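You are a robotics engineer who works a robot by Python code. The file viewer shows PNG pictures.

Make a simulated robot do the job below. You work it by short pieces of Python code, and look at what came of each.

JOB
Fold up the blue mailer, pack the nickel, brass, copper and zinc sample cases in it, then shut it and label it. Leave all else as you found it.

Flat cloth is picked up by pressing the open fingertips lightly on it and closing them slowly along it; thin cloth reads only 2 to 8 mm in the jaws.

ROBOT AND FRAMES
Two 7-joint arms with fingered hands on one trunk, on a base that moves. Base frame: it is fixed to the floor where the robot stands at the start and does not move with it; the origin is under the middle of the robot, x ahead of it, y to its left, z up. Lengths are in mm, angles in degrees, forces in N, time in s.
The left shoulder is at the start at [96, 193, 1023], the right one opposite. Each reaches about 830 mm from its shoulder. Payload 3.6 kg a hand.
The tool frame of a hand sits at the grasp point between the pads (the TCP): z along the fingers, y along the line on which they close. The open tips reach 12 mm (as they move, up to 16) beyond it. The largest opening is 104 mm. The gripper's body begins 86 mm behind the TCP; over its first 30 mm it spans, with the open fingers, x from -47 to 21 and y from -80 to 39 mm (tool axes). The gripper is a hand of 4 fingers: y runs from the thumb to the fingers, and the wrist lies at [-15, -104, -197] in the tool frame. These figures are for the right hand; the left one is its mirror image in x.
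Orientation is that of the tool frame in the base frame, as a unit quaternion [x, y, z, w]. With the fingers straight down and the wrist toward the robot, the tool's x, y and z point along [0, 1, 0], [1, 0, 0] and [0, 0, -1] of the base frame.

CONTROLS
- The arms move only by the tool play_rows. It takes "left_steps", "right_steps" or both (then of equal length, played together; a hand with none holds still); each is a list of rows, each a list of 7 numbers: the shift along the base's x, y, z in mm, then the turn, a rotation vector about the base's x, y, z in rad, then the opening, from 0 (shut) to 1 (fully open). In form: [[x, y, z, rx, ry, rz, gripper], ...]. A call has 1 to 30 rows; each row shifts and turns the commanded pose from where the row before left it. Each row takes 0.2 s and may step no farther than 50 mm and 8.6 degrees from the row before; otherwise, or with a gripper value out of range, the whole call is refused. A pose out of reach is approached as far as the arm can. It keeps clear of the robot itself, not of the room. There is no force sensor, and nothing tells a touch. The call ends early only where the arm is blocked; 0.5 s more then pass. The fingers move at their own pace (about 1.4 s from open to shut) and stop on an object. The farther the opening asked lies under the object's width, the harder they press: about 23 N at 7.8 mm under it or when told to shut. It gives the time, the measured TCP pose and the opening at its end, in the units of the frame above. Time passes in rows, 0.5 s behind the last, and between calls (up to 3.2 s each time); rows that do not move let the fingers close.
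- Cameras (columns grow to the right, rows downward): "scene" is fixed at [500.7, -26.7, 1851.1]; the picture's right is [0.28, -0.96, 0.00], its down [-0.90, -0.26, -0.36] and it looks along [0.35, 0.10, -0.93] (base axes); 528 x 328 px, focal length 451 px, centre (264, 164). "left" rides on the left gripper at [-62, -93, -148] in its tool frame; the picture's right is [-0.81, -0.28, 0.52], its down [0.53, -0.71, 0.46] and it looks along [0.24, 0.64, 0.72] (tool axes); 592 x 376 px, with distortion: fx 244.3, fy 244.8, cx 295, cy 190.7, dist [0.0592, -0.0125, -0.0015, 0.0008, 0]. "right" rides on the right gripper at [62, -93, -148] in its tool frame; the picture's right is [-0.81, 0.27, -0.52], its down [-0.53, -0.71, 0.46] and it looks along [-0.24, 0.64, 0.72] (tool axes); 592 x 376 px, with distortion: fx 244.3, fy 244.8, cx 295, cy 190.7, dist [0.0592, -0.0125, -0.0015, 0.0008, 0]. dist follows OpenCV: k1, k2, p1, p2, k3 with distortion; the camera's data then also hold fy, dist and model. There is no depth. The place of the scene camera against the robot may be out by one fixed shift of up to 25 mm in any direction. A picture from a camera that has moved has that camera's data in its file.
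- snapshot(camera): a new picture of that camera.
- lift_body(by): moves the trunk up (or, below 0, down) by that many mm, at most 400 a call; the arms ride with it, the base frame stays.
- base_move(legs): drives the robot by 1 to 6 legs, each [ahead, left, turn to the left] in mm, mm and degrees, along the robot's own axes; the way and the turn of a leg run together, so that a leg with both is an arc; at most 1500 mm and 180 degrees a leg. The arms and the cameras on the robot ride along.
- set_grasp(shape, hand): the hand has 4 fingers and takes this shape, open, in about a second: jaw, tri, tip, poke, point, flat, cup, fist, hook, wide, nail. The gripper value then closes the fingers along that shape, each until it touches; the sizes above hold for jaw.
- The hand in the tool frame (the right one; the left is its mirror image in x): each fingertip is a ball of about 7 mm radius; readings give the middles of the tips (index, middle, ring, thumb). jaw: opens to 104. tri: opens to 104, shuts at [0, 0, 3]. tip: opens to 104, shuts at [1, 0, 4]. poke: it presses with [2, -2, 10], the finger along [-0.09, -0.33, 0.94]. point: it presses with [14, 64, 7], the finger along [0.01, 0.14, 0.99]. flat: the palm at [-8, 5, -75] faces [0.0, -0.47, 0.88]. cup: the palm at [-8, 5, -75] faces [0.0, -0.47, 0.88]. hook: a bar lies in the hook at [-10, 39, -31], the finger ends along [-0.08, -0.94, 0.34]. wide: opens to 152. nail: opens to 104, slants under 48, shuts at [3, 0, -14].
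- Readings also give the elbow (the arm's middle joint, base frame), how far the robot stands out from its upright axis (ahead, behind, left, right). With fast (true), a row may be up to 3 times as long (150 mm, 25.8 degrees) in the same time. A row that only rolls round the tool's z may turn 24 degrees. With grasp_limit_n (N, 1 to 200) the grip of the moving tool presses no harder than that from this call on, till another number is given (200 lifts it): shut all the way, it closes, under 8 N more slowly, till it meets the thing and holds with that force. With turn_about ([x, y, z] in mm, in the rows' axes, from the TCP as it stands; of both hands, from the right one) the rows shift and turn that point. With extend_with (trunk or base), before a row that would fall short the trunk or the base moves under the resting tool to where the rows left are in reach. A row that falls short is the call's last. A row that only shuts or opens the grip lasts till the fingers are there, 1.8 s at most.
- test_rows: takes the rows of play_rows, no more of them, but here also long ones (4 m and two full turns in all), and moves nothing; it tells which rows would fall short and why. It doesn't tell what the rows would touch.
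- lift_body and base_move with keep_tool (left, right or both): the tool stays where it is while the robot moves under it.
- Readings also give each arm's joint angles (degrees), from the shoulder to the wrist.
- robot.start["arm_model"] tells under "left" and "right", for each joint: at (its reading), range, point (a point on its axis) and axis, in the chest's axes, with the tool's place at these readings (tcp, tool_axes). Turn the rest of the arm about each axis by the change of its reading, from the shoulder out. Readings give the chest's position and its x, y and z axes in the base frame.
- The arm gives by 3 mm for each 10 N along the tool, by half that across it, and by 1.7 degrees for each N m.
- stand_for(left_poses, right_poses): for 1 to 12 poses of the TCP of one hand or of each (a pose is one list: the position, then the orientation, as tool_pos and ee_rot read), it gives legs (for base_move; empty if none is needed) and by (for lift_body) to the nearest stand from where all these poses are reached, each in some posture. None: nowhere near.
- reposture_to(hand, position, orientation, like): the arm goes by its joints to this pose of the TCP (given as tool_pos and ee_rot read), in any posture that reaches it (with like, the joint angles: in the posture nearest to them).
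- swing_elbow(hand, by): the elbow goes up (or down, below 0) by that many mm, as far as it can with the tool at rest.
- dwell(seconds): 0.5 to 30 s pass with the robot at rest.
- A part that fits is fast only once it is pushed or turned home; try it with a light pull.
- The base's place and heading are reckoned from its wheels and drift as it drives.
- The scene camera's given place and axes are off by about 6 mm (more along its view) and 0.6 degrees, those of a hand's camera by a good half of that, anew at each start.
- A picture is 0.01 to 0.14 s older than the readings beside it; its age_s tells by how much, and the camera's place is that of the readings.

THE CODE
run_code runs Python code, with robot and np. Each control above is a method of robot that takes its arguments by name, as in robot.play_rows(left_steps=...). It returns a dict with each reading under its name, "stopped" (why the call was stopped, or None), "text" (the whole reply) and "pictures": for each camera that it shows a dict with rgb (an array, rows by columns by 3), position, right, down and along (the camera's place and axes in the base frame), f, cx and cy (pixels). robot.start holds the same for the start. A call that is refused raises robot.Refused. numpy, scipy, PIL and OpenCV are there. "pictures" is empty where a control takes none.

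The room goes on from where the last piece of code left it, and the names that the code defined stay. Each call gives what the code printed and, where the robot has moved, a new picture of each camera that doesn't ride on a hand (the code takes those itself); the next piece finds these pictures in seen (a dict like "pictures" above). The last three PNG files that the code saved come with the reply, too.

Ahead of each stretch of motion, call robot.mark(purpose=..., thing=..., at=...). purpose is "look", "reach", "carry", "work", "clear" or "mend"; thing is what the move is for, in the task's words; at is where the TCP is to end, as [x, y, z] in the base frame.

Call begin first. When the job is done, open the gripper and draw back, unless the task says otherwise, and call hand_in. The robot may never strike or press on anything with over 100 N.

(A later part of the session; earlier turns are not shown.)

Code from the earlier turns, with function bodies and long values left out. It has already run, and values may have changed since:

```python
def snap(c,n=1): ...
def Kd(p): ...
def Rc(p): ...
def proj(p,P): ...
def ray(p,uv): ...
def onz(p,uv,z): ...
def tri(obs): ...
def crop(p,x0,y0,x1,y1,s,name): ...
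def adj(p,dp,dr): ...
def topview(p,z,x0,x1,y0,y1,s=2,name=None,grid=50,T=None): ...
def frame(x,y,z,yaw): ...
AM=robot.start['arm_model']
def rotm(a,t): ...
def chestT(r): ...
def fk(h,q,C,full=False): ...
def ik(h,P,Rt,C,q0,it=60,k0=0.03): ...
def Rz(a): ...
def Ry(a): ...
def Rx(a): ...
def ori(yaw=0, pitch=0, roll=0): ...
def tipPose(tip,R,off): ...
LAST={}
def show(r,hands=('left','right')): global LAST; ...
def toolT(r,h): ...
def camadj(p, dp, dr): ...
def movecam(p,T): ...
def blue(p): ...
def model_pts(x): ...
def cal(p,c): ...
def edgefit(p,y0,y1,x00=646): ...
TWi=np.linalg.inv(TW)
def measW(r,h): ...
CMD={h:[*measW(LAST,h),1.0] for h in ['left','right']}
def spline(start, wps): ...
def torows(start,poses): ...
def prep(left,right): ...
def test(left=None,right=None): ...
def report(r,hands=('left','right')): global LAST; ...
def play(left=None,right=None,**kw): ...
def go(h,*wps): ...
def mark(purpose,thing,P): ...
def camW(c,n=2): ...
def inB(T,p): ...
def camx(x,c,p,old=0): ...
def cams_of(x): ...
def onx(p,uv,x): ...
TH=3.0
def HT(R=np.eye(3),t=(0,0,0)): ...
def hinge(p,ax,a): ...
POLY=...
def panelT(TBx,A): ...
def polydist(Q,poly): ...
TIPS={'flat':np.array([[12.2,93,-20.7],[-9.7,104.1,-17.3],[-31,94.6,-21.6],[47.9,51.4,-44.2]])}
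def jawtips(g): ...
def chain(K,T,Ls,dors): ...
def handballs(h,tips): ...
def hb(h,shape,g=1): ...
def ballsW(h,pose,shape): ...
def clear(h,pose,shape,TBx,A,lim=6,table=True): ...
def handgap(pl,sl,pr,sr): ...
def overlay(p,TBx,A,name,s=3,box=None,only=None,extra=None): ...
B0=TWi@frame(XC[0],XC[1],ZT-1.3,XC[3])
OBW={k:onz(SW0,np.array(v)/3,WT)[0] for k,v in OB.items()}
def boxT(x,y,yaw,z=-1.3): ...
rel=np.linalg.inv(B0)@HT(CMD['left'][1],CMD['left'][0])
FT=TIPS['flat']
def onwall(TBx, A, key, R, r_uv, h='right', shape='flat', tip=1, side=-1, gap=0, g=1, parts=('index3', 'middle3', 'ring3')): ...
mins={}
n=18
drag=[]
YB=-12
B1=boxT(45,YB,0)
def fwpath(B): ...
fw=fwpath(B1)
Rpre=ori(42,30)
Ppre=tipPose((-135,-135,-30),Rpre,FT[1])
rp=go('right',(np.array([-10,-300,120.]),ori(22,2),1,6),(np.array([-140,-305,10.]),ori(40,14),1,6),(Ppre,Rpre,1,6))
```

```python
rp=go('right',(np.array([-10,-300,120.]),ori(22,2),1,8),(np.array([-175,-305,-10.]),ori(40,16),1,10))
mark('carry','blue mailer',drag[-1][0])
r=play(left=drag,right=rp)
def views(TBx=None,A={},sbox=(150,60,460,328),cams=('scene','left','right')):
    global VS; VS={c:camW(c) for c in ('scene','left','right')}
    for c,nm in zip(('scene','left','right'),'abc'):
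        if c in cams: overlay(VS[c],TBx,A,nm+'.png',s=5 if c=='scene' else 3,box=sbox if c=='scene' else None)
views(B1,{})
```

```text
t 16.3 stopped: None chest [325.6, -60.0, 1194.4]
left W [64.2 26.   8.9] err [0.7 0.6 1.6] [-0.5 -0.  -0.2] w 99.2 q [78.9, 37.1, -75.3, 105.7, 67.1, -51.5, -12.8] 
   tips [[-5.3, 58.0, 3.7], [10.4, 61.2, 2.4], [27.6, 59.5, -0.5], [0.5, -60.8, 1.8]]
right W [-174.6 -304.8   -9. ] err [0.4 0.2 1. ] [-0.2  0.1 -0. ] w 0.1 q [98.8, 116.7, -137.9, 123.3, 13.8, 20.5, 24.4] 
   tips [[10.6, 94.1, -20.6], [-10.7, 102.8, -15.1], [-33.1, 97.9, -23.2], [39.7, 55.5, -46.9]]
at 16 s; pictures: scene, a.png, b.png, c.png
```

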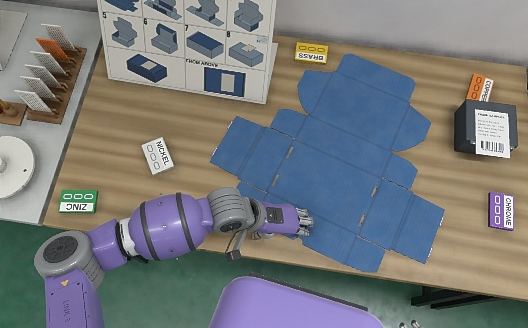

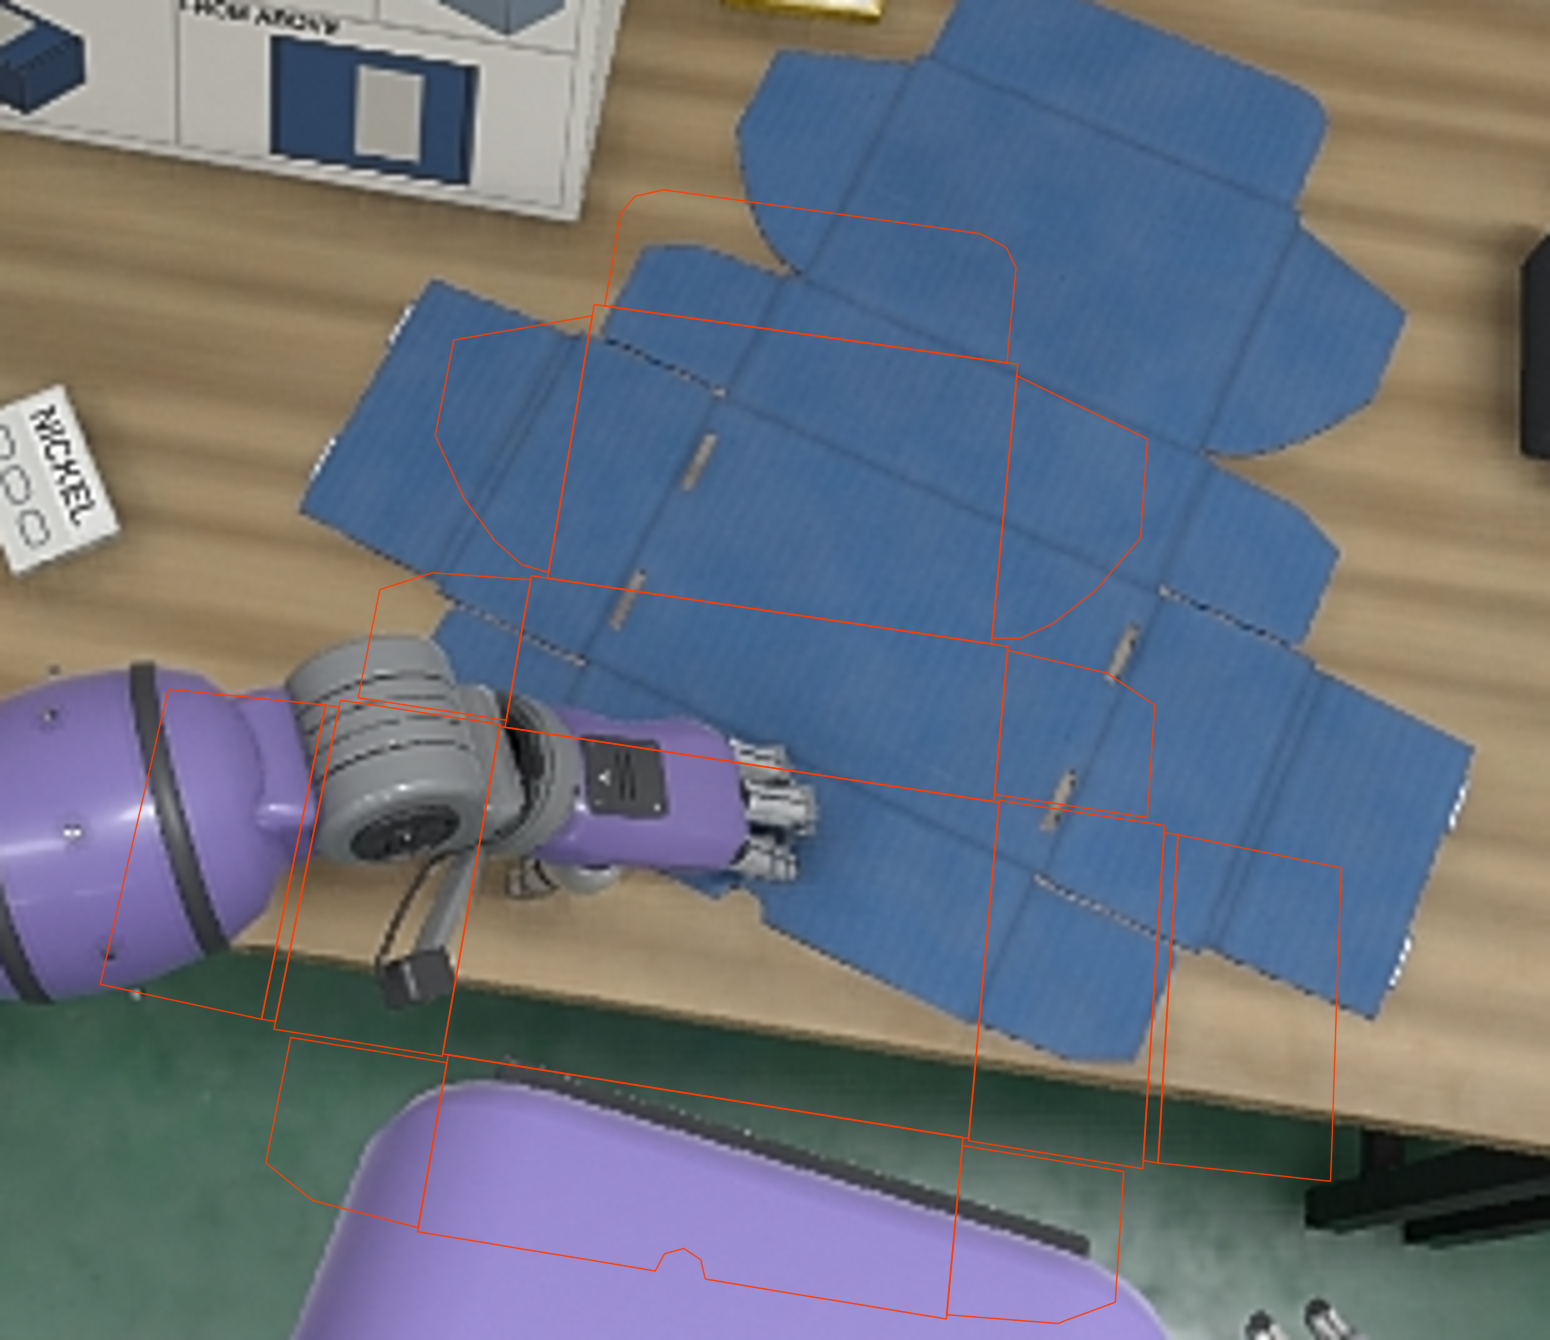

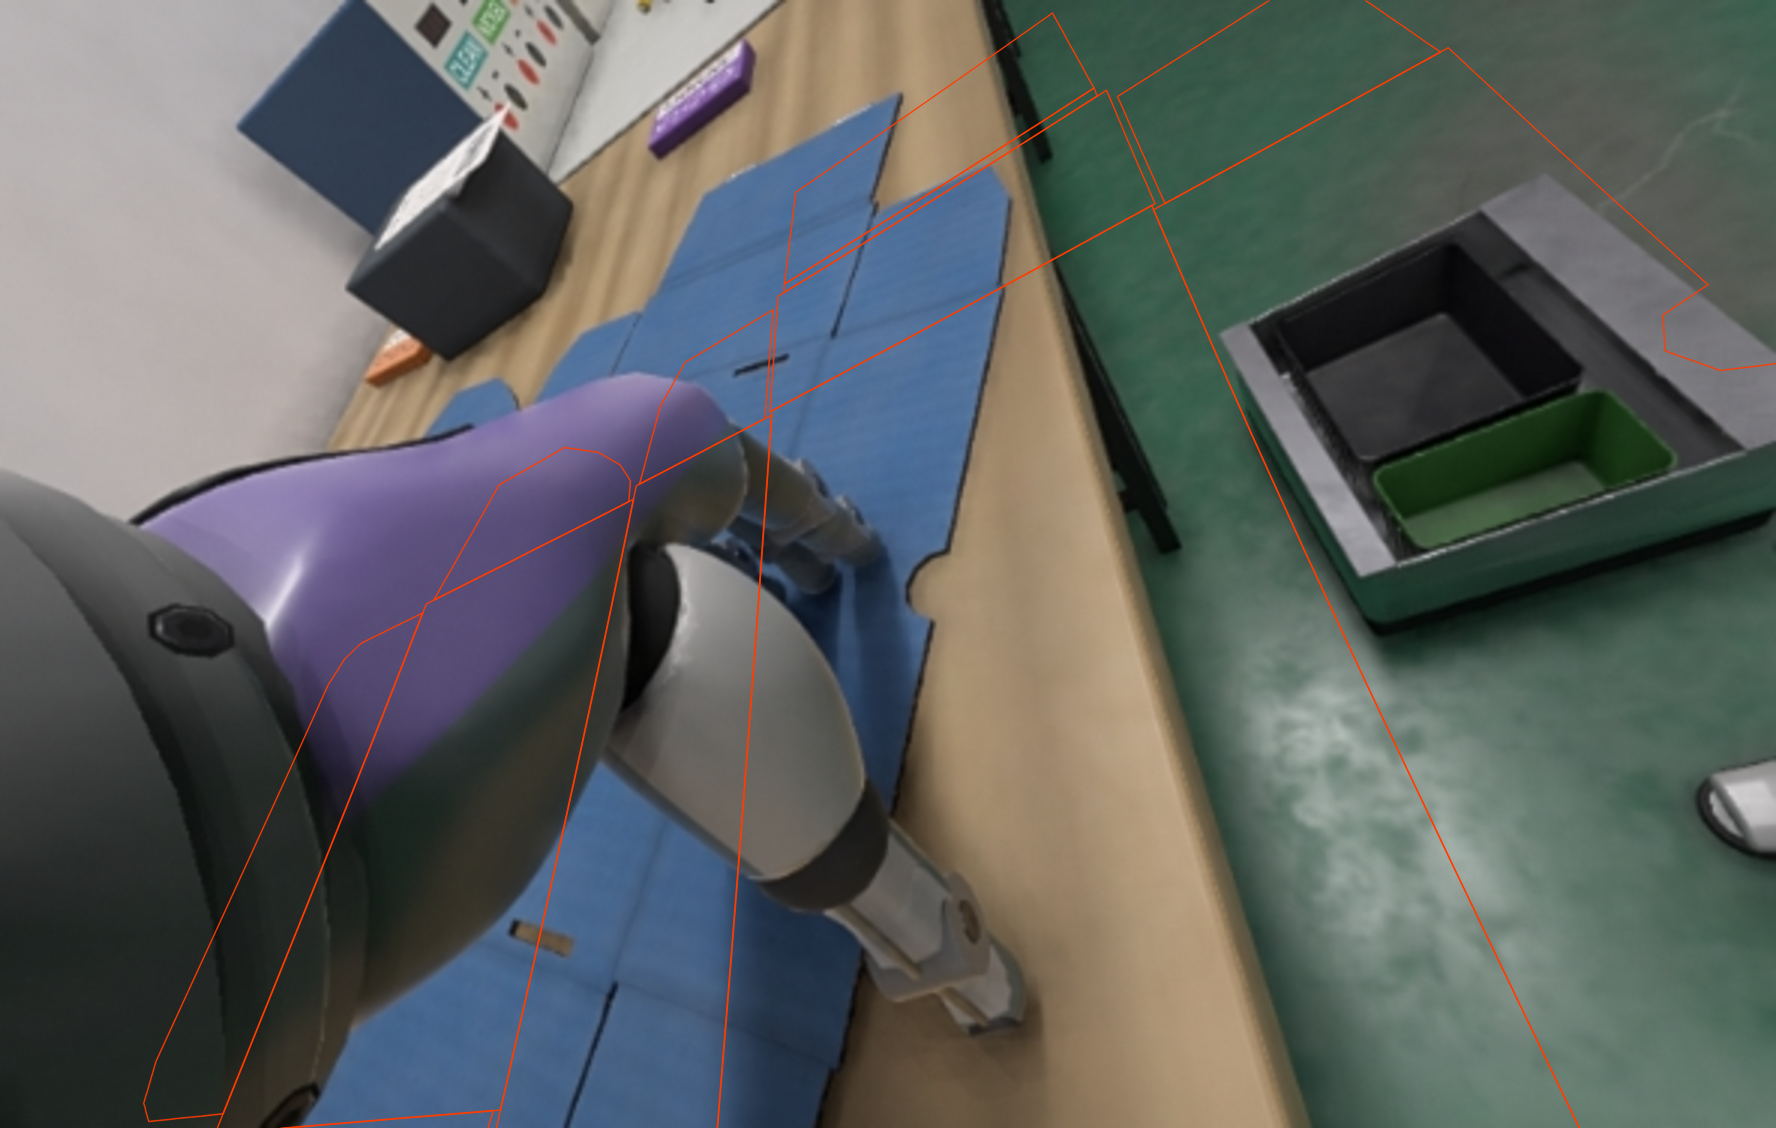

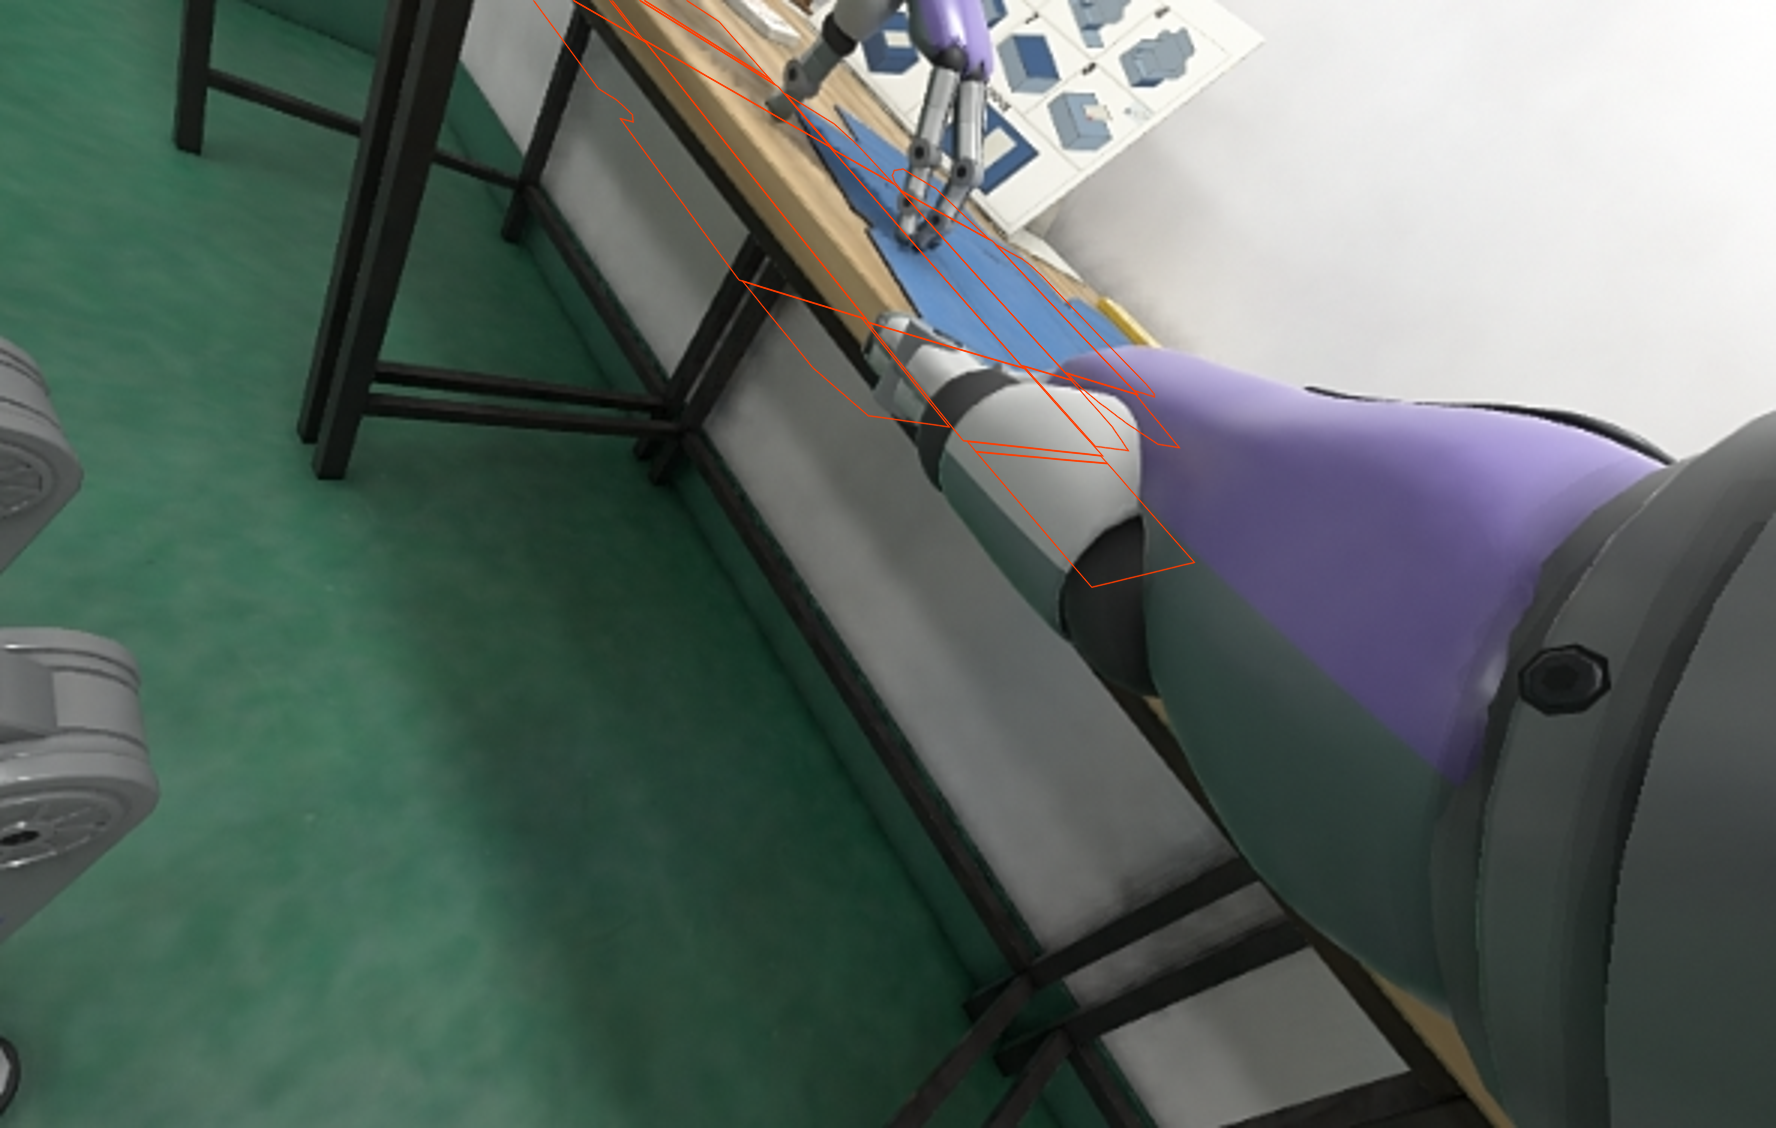

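```python
Rh=ori(-82,0); Ph=inB(B0,[8,22,0]); 
mark('mend','blue mailer',[Ph[0],Ph[1],0])
p1=go('left',(np.array([75,20,28.]),ori(-75,0.5),1,3),(np.array([Ph[0],Ph[1],28.]),Rh,1,7))
print(robot.test_rows(left_steps=torows(CMD['left'],p1+[(np.array([Ph[0],Ph[1],-12.]),Rh,1)]))['text'])
r=play(left=p1)
r=robot.set_grasp(shape='wide',hand='left'); report(r)
views(B0,{})
```

```text
every row is in reach
left fingertips at the last pose, as now bent (base frame): [[880.0, -110.0, 789.0], [898.0, -108.0, 789.0], [914.0, -102.0, 792.0], [854.0, 5.0, 791.0]]
t 18.9 stopped: None chest [325.7, -59.7, 1194.2]
left W [214.8 -42.1  28.8] err [1.2 3.  0.8] [-0.2 -0.1  0.1] w 99.2 q [91.6, 6.8, -69.9, 50.6, 88.1, -60.0, -50.4] 
   tips [[-5.3, 58.0, 3.7], [11.3, 58.3, 3.3], [27.6, 59.5, -0.5], [0.5, -60.8, 1.8]]
t 19.8 stopped: None chest [325.9, -59.8, 1194.2]
left W [214.8 -42.4  28.5] err [1.1 2.7 0.5] [-0.2 -0.1  0.1] w 150.0 q [91.6, 6.9, -69.9, 50.8, 88.0, -59.9, -50.3] 
   tips [[-5.9, 82.7, -12.2], [11.2, 81.1, -11.3], [28.3, 79.8, -12.9], [0.6, -82.4, -14.4]]
right W [-174.1 -304.9   -9. ] err [0.9 0.1 1. ] [-0.3  0.1 -0. ] w 0.1 q [98.6, 116.6, -137.7, 123.3, 13.8, 20.4, 24.5] 
   tips [[11.2, 92.0, -18.9], [-11.2, 102.8, -15.2], [-33.1, 97.9, -23.2], [39.7, 55.5, -46.9]]
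at 20 s; pictures: scene, a.png, b.png, c.png
```

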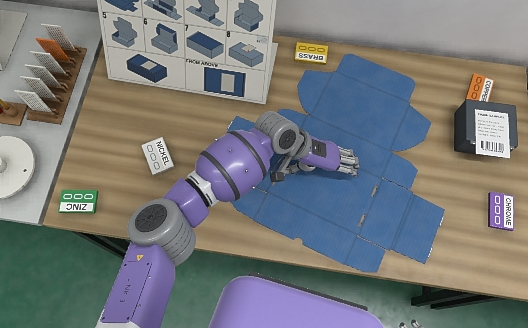

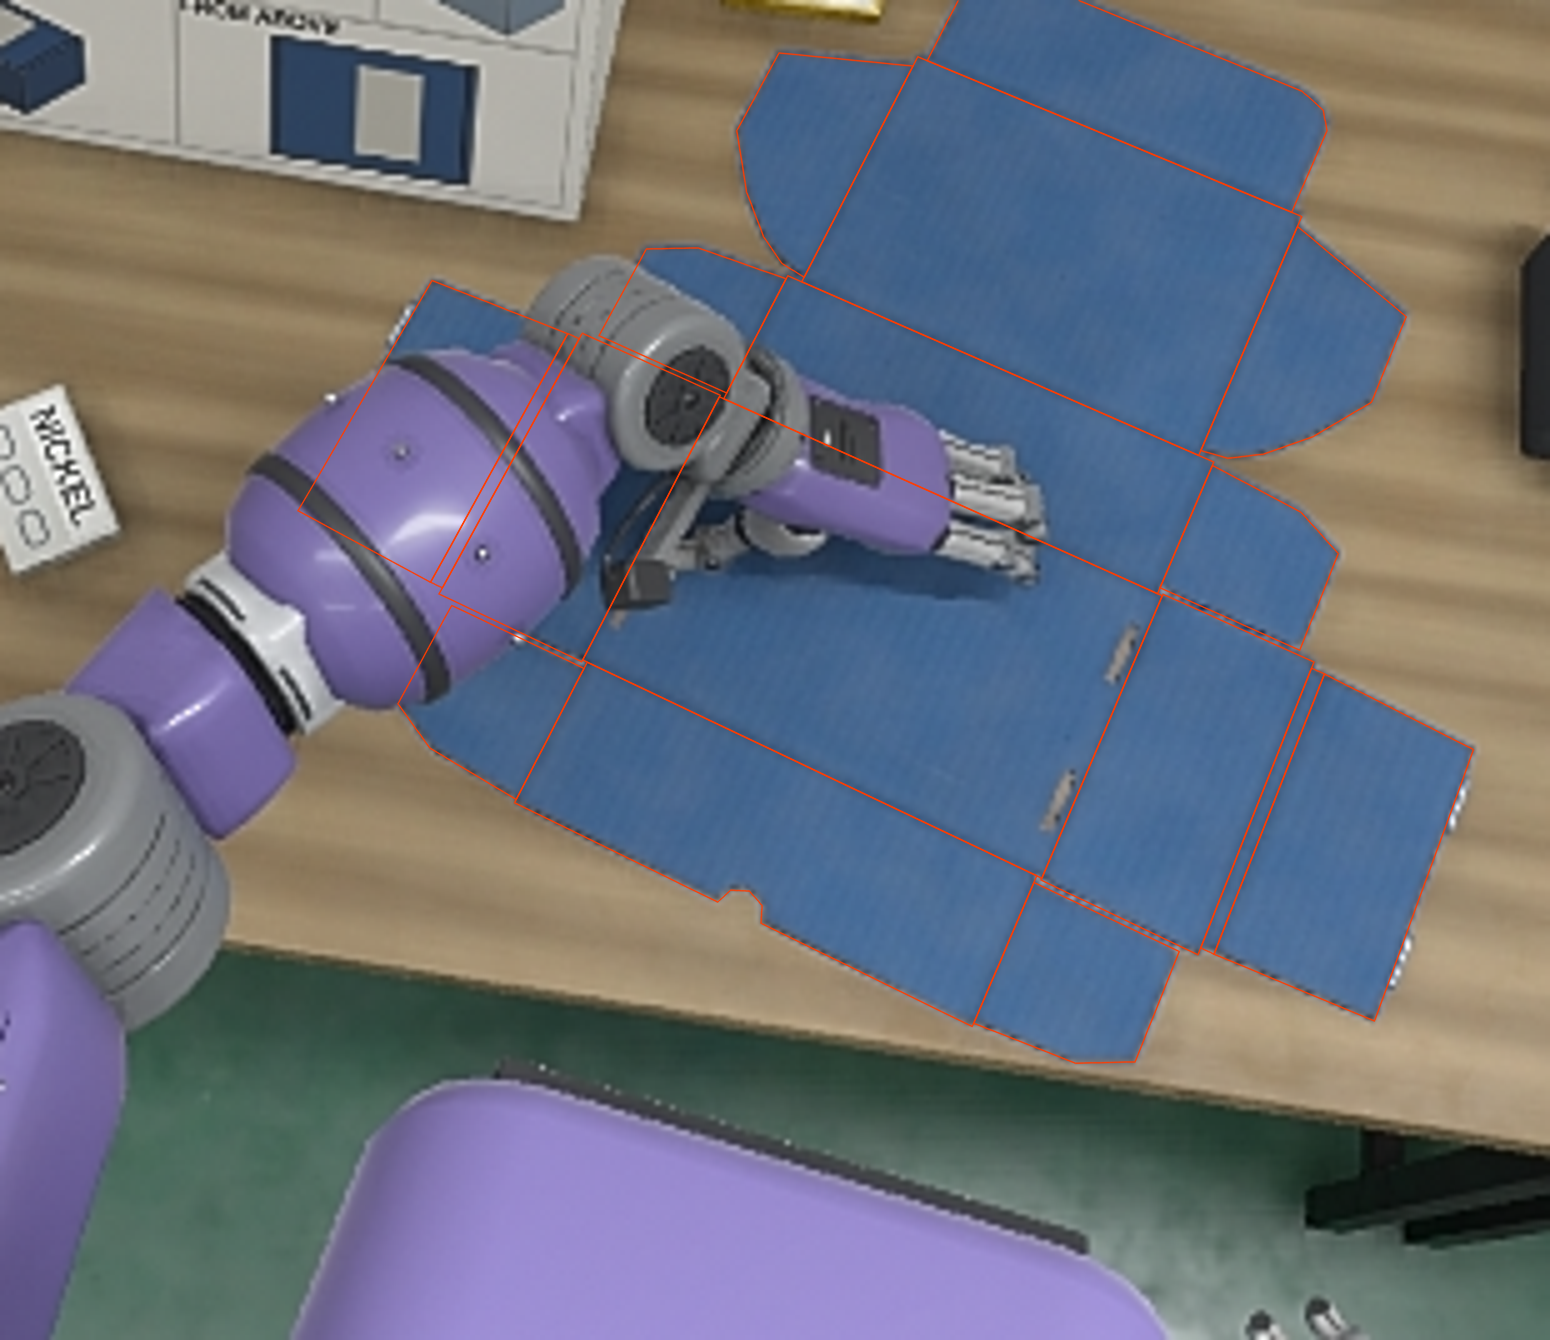

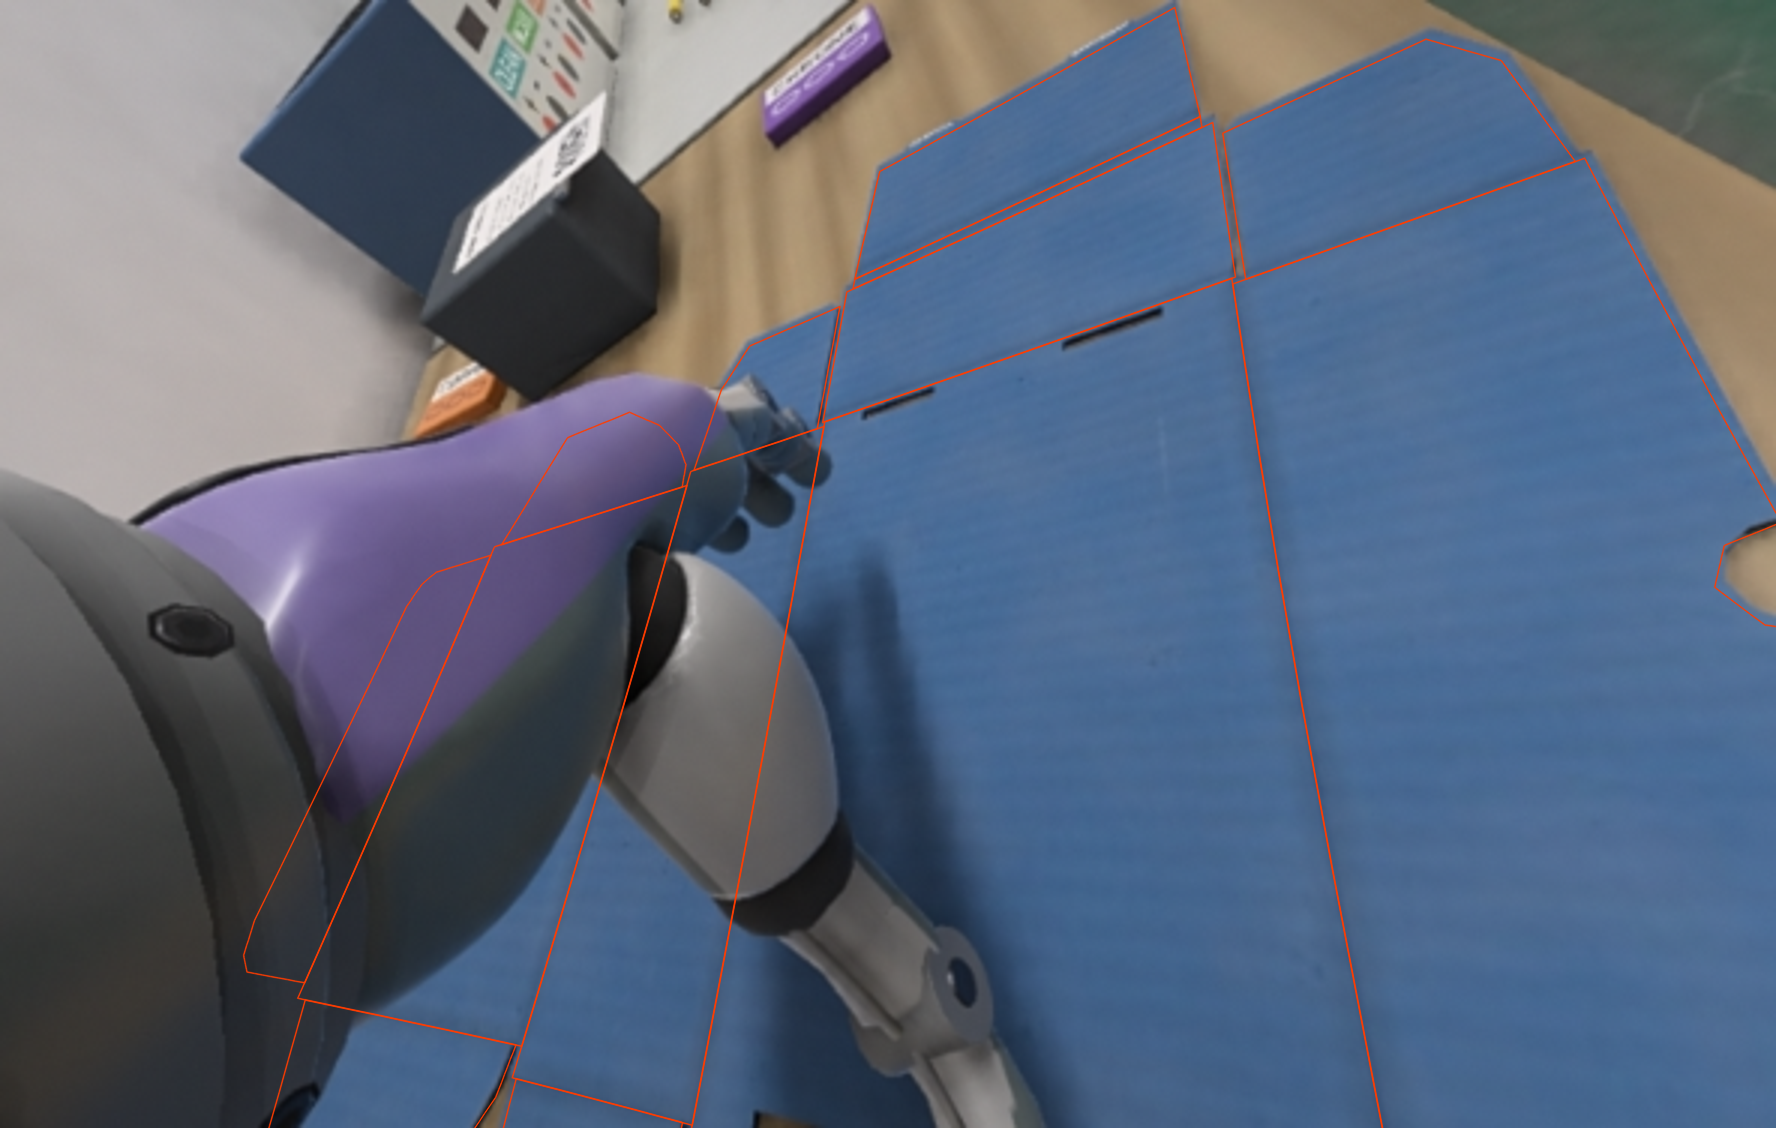

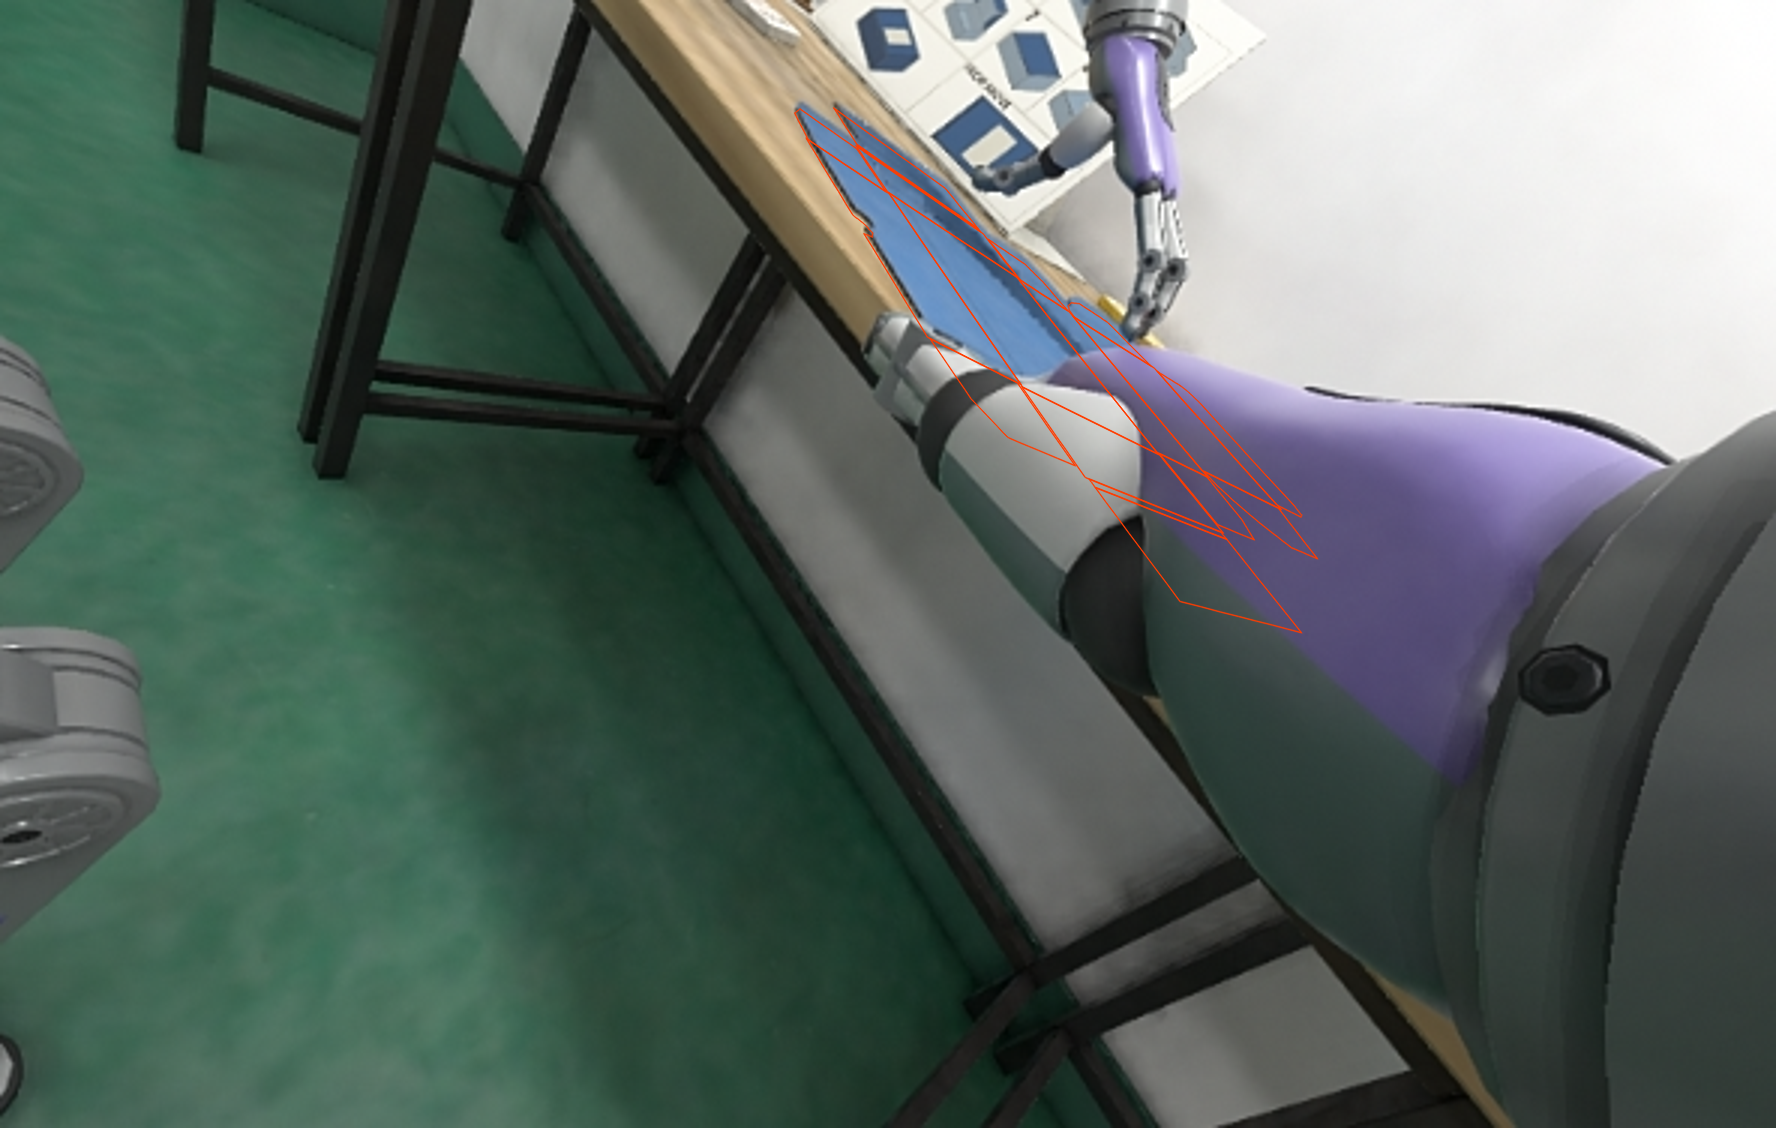

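```python
def sync(h):
    P,R=measW(LAST,h); CMD[h]=[P,R,CMD[h][2]]
sync('left'); TIPS['wide']=np.array([[5.9,82.7,-12.2],[-11.2,81.1,-11.3],[-28.3,79.8,-12.9],[-0.6,-82.4,-14.4]])
Rh=ori(-82,1.5); Pc=np.array([214.,-43,-11.5])
mark('carry','blue mailer',[62,8,-8])
r=play(left=go('left',(Pc+[0,0,9],Rh,1,3),(Pc,Rh,1,2)))
rel=np.linalg.inv(B0)@HT(CMD['left'][1],CMD['left'][0])
r=play(left=go('left',(Pc+[-24,0,0],Rh,1,4)))
views(boxT(199.4-24,-63.7,-17.54),{},cams=('scene',))
```

```text
t 21.1 stopped: None chest [325.5, -60.0, 1194.3]
left W [216.1 -44.   -8. ] err [ 2.1 -1.   3.5] [0.2 0.1 0.1] w 151.6 q [88.5, 3.8, -68.3, 43.0, 88.9, -57.7, -57.6] 
   tips [[-6.1, 82.2, -14.8], [10.6, 83.3, -13.0], [28.2, 83.0, -17.2], [-0.1, -84.4, -15.8]]
t 22.3 stopped: None chest [325.8, -59.8, 1194.1]
left W [193.7 -43.9  -7.9] err [ 3.7 -0.9  3.6] [ 0.5  0.1 -0.1] w 151.8 q [87.2, 9.2, -72.1, 55.3, 87.4, -55.3, -49.7] 
   tips [[-6.1, 82.2, -14.8], [11.0, 83.9, -13.8], [28.2, 83.0, -17.2], [-0.1, -84.4, -15.8]]
at 22 s; pictures: scene, a.png
```

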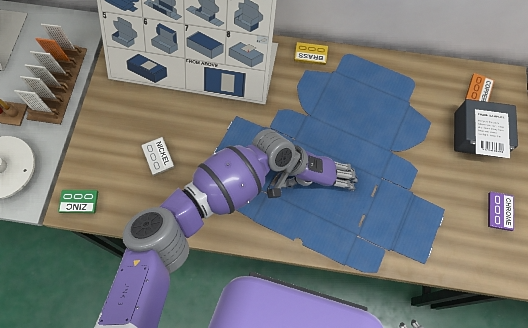

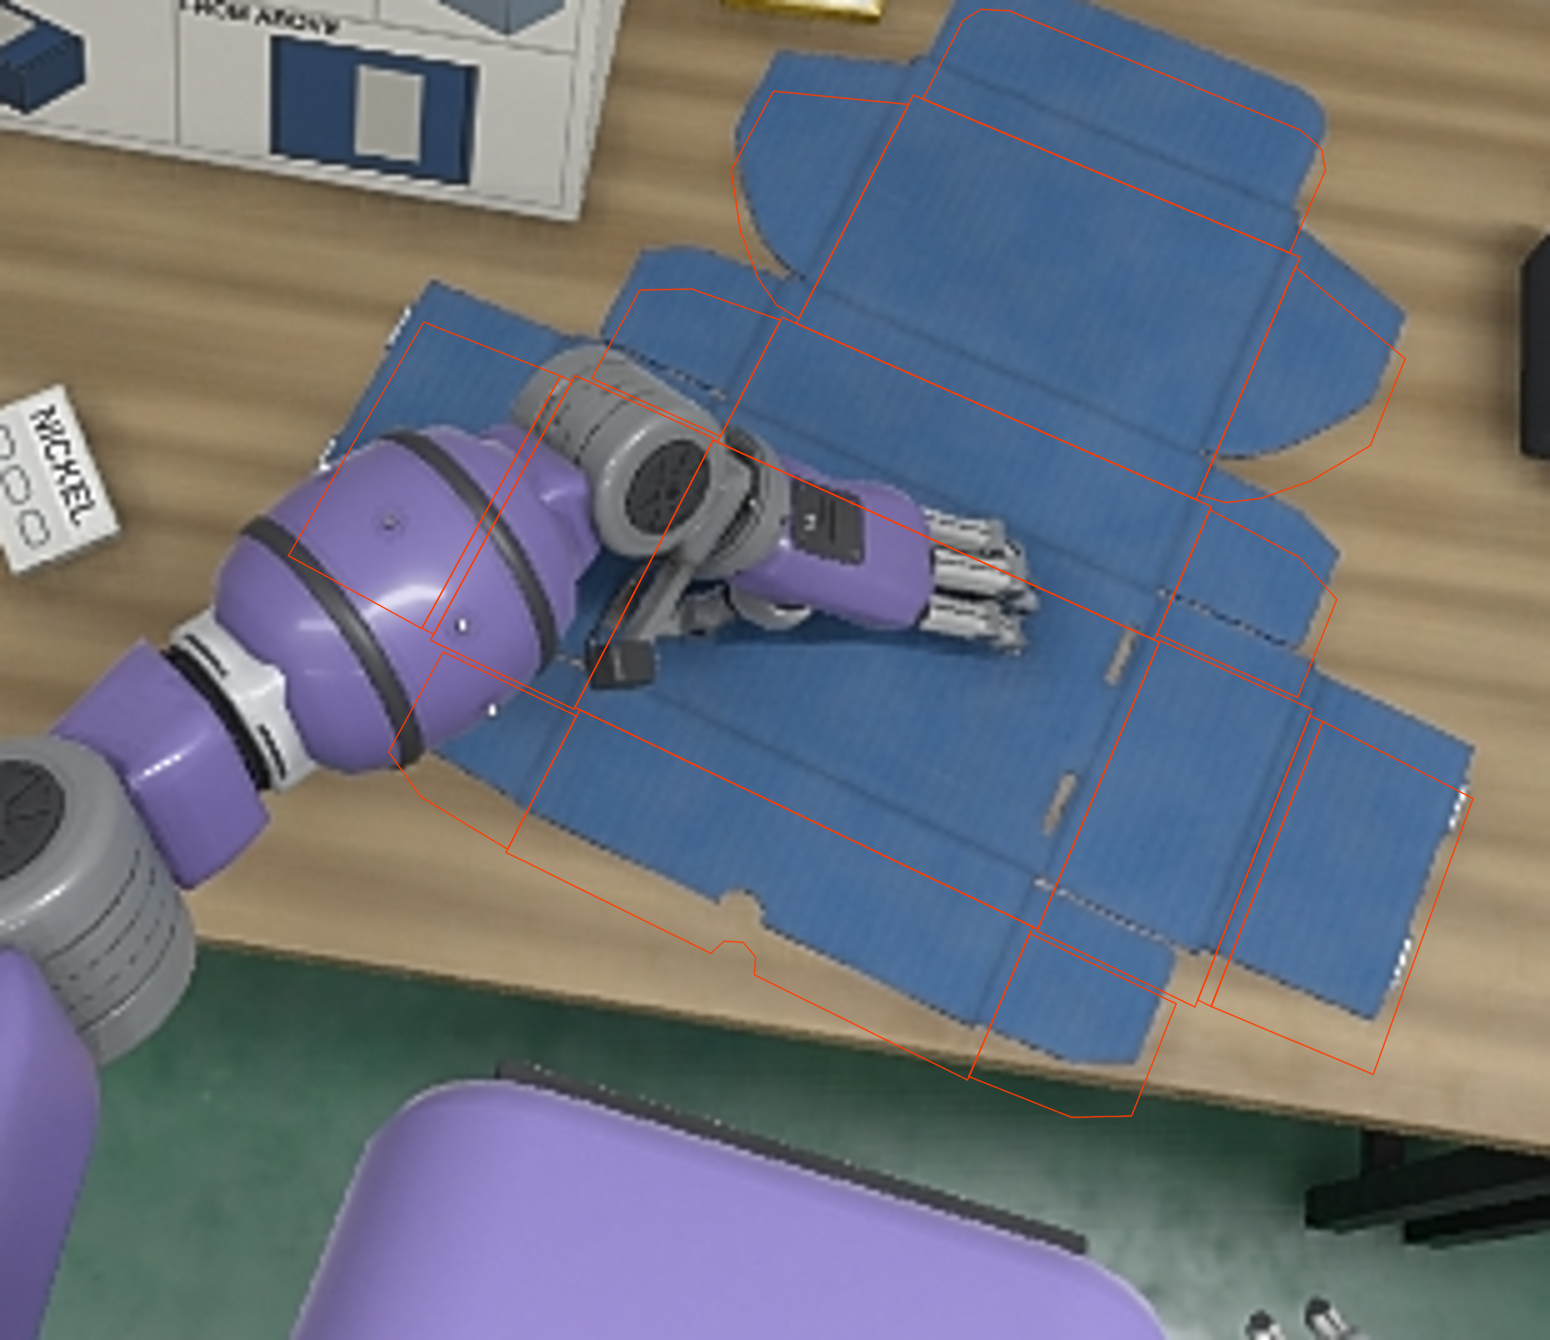

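```python
Bc=boxT(198.4,-63.7,-17.54)
Rs=ori(-5,10); Ppre=inB(Bc,[-150,-75,55])
p=go('right',(np.array([-120,-260,70.]),ori(25,10),0.8,5),(Ppre,Rs,0.40,9))
print(Ppre); test(right=p)
C=TWi@chestT(LAST)
for yaw,pit,P in [(-17,10,inB(Bc,[-140,-75,5])),(-5,10,inB(Bc,[-140,-75,5])),(-5,25,inB(Bc,[-140,-75,5])),(10,25,inB(Bc,[-140,-75,5])),(-5,40,inB(Bc,[-90,-75,70])),(10,40,inB(Bc,[-90,-75,70])),(10,25,inB(Bc,[-90,-75,70])),(-5,0,inB(Bc,[-70,-75,70]))]:
    q,e,m=ik('right',P,ori(yaw,pit),C,[40,80,-50,120,20,-50,50],it=100); print(yaw,pit,q,round(m),round(e[0]))
```

```text
[ 32.8 -90.   53.7]
right hand would fall short: row 4, 5, 6, 7, 8, 9, 10, 11, 12, 13, 14 (row 4: joint 4 at its end (1 is at the shoulder); short by 4.0 mm and 1.0 degrees; another posture of the arm reaches the last pose; with extend_with the robot looks for a place from which the rows are in reach)
right fingertips at the last pose, as now bent (base frame): [[785.0, -108.0, 894.0], [794.0, -129.0, 887.0], [790.0, -151.0, 897.0], [741.0, -81.0, 913.0]]
-17 10 [ 28.9  23.3 -40.4 129.  -22.1 -91.5  58.4] 15 0
-5 10 [ 36.2  36.9 -48.5 131.2 -10.2 -84.6  62.9] 13 0
-5 25 [ 23.5  34.6 -46.6 130.  -34.8 -71.4  66.7] 14 0
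10 25 [ 28.1  47.8 -50.1 131.  -25.4 -57.4  68.1] 13 0
-5 40 [ 26.6  36.5 -44.5 130.6 -44.3 -66.1  70.5] 13 0
10 40 [ 28.5  50.  -44.7 131.2 -36.7 -50.   76.1] 13 0
10 25 [ 40.7  51.3 -46.9 134.4  -7.6 -62.3  62.1] 10 0
-5 0 [ 72.8  46.2 -62.4 123.7  26.9 -88.1  70.5] 20 0
at 22 s; pictures: scene
```

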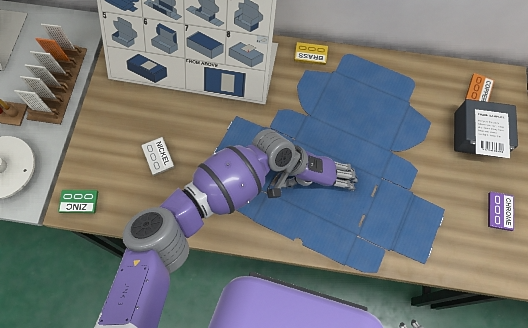

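```python
def wristdist(h,pose):
    C=TWi@chestT(LAST); sh=inB(C,AM[h]['point'][1]); w=pose[0]+pose[1]@np.array([-15 if h=='right' else 15,-104,-197.]); return round(np.linalg.norm(w-sh))
Rs=ori(0,12); Ppre=inB(Bc,[-150,-75,55])
p=go('right',(np.array([-115,-320,25.]),ori(32,20),0.9,3),(np.array([0,-270,55.]),ori(16,18),0.6,5),(Ppre,Rs,0.40,7))
print([wristdist('right',q) for q in p]); print([clear('right',q,'jaw',Bc,{},lim=25) for q in p])
test(right=p)
```

```text
[339, 336, 331, 322, 311, 301, 291, 282, 271, 259, 250, 247, 250, 255, 260]
[{}, {}, {}, {}, {}, {}, {}, {}, {}, {}, {}, {}, {}, {}, {}]
every row is in reach
right fingertips at the last pose, as now bent (base frame): [[782.0, -100.0, 897.0], [793.0, -121.0, 891.0], [791.0, -143.0, 901.0], [736.0, -77.0, 915.0]]
at 22 s; pictures: scene
```

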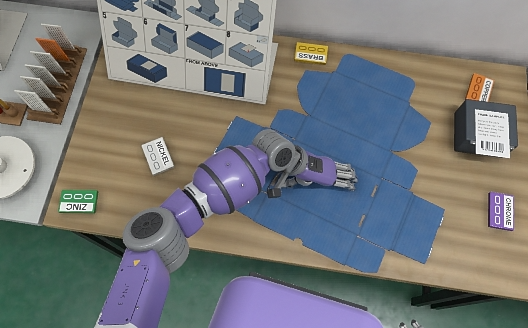

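```python
mark('reach','front wall of the blue mailer',inB(Bc,[-145,-75,5]))
r=robot.set_grasp(shape='nail',hand='right'); print(r['right_fingertips']); LAST=r; sync('right')
p=go('right',(np.array([-115,-320,25.]),ori(32,20),0.9,3),(np.array([0,-270,55.]),ori(16,18),0.6,5),(Ppre,Rs,0.40,7))
r=play(right=p)
views(Bc,{})
```

```text
[[1.9, 58.6, 3.4], [-9.3, -3.3, -44.6], [-25.0, -7.4, -51.9], [8.7, -51.5, 4.5]]
t 26.7 stopped: None chest [325.6, -59.9, 1194.0]
right W [ 32.1 -90.5  52.3] err [-0.7 -0.5 -1.4] [-0.  -0.4 -0.3] w 45.5 q [102.4, 47.2, -116.8, 140.2, 5.9, -88.3, 108.2] 
   tips [[0.8, 27.9, -13.2], [-9.3, -4.2, -46.6], [-23.6, -6.5, -55.9], [1.1, -29.5, -13.4]]
at 27 s; pictures: scene, a.png, b.png, c.png
```

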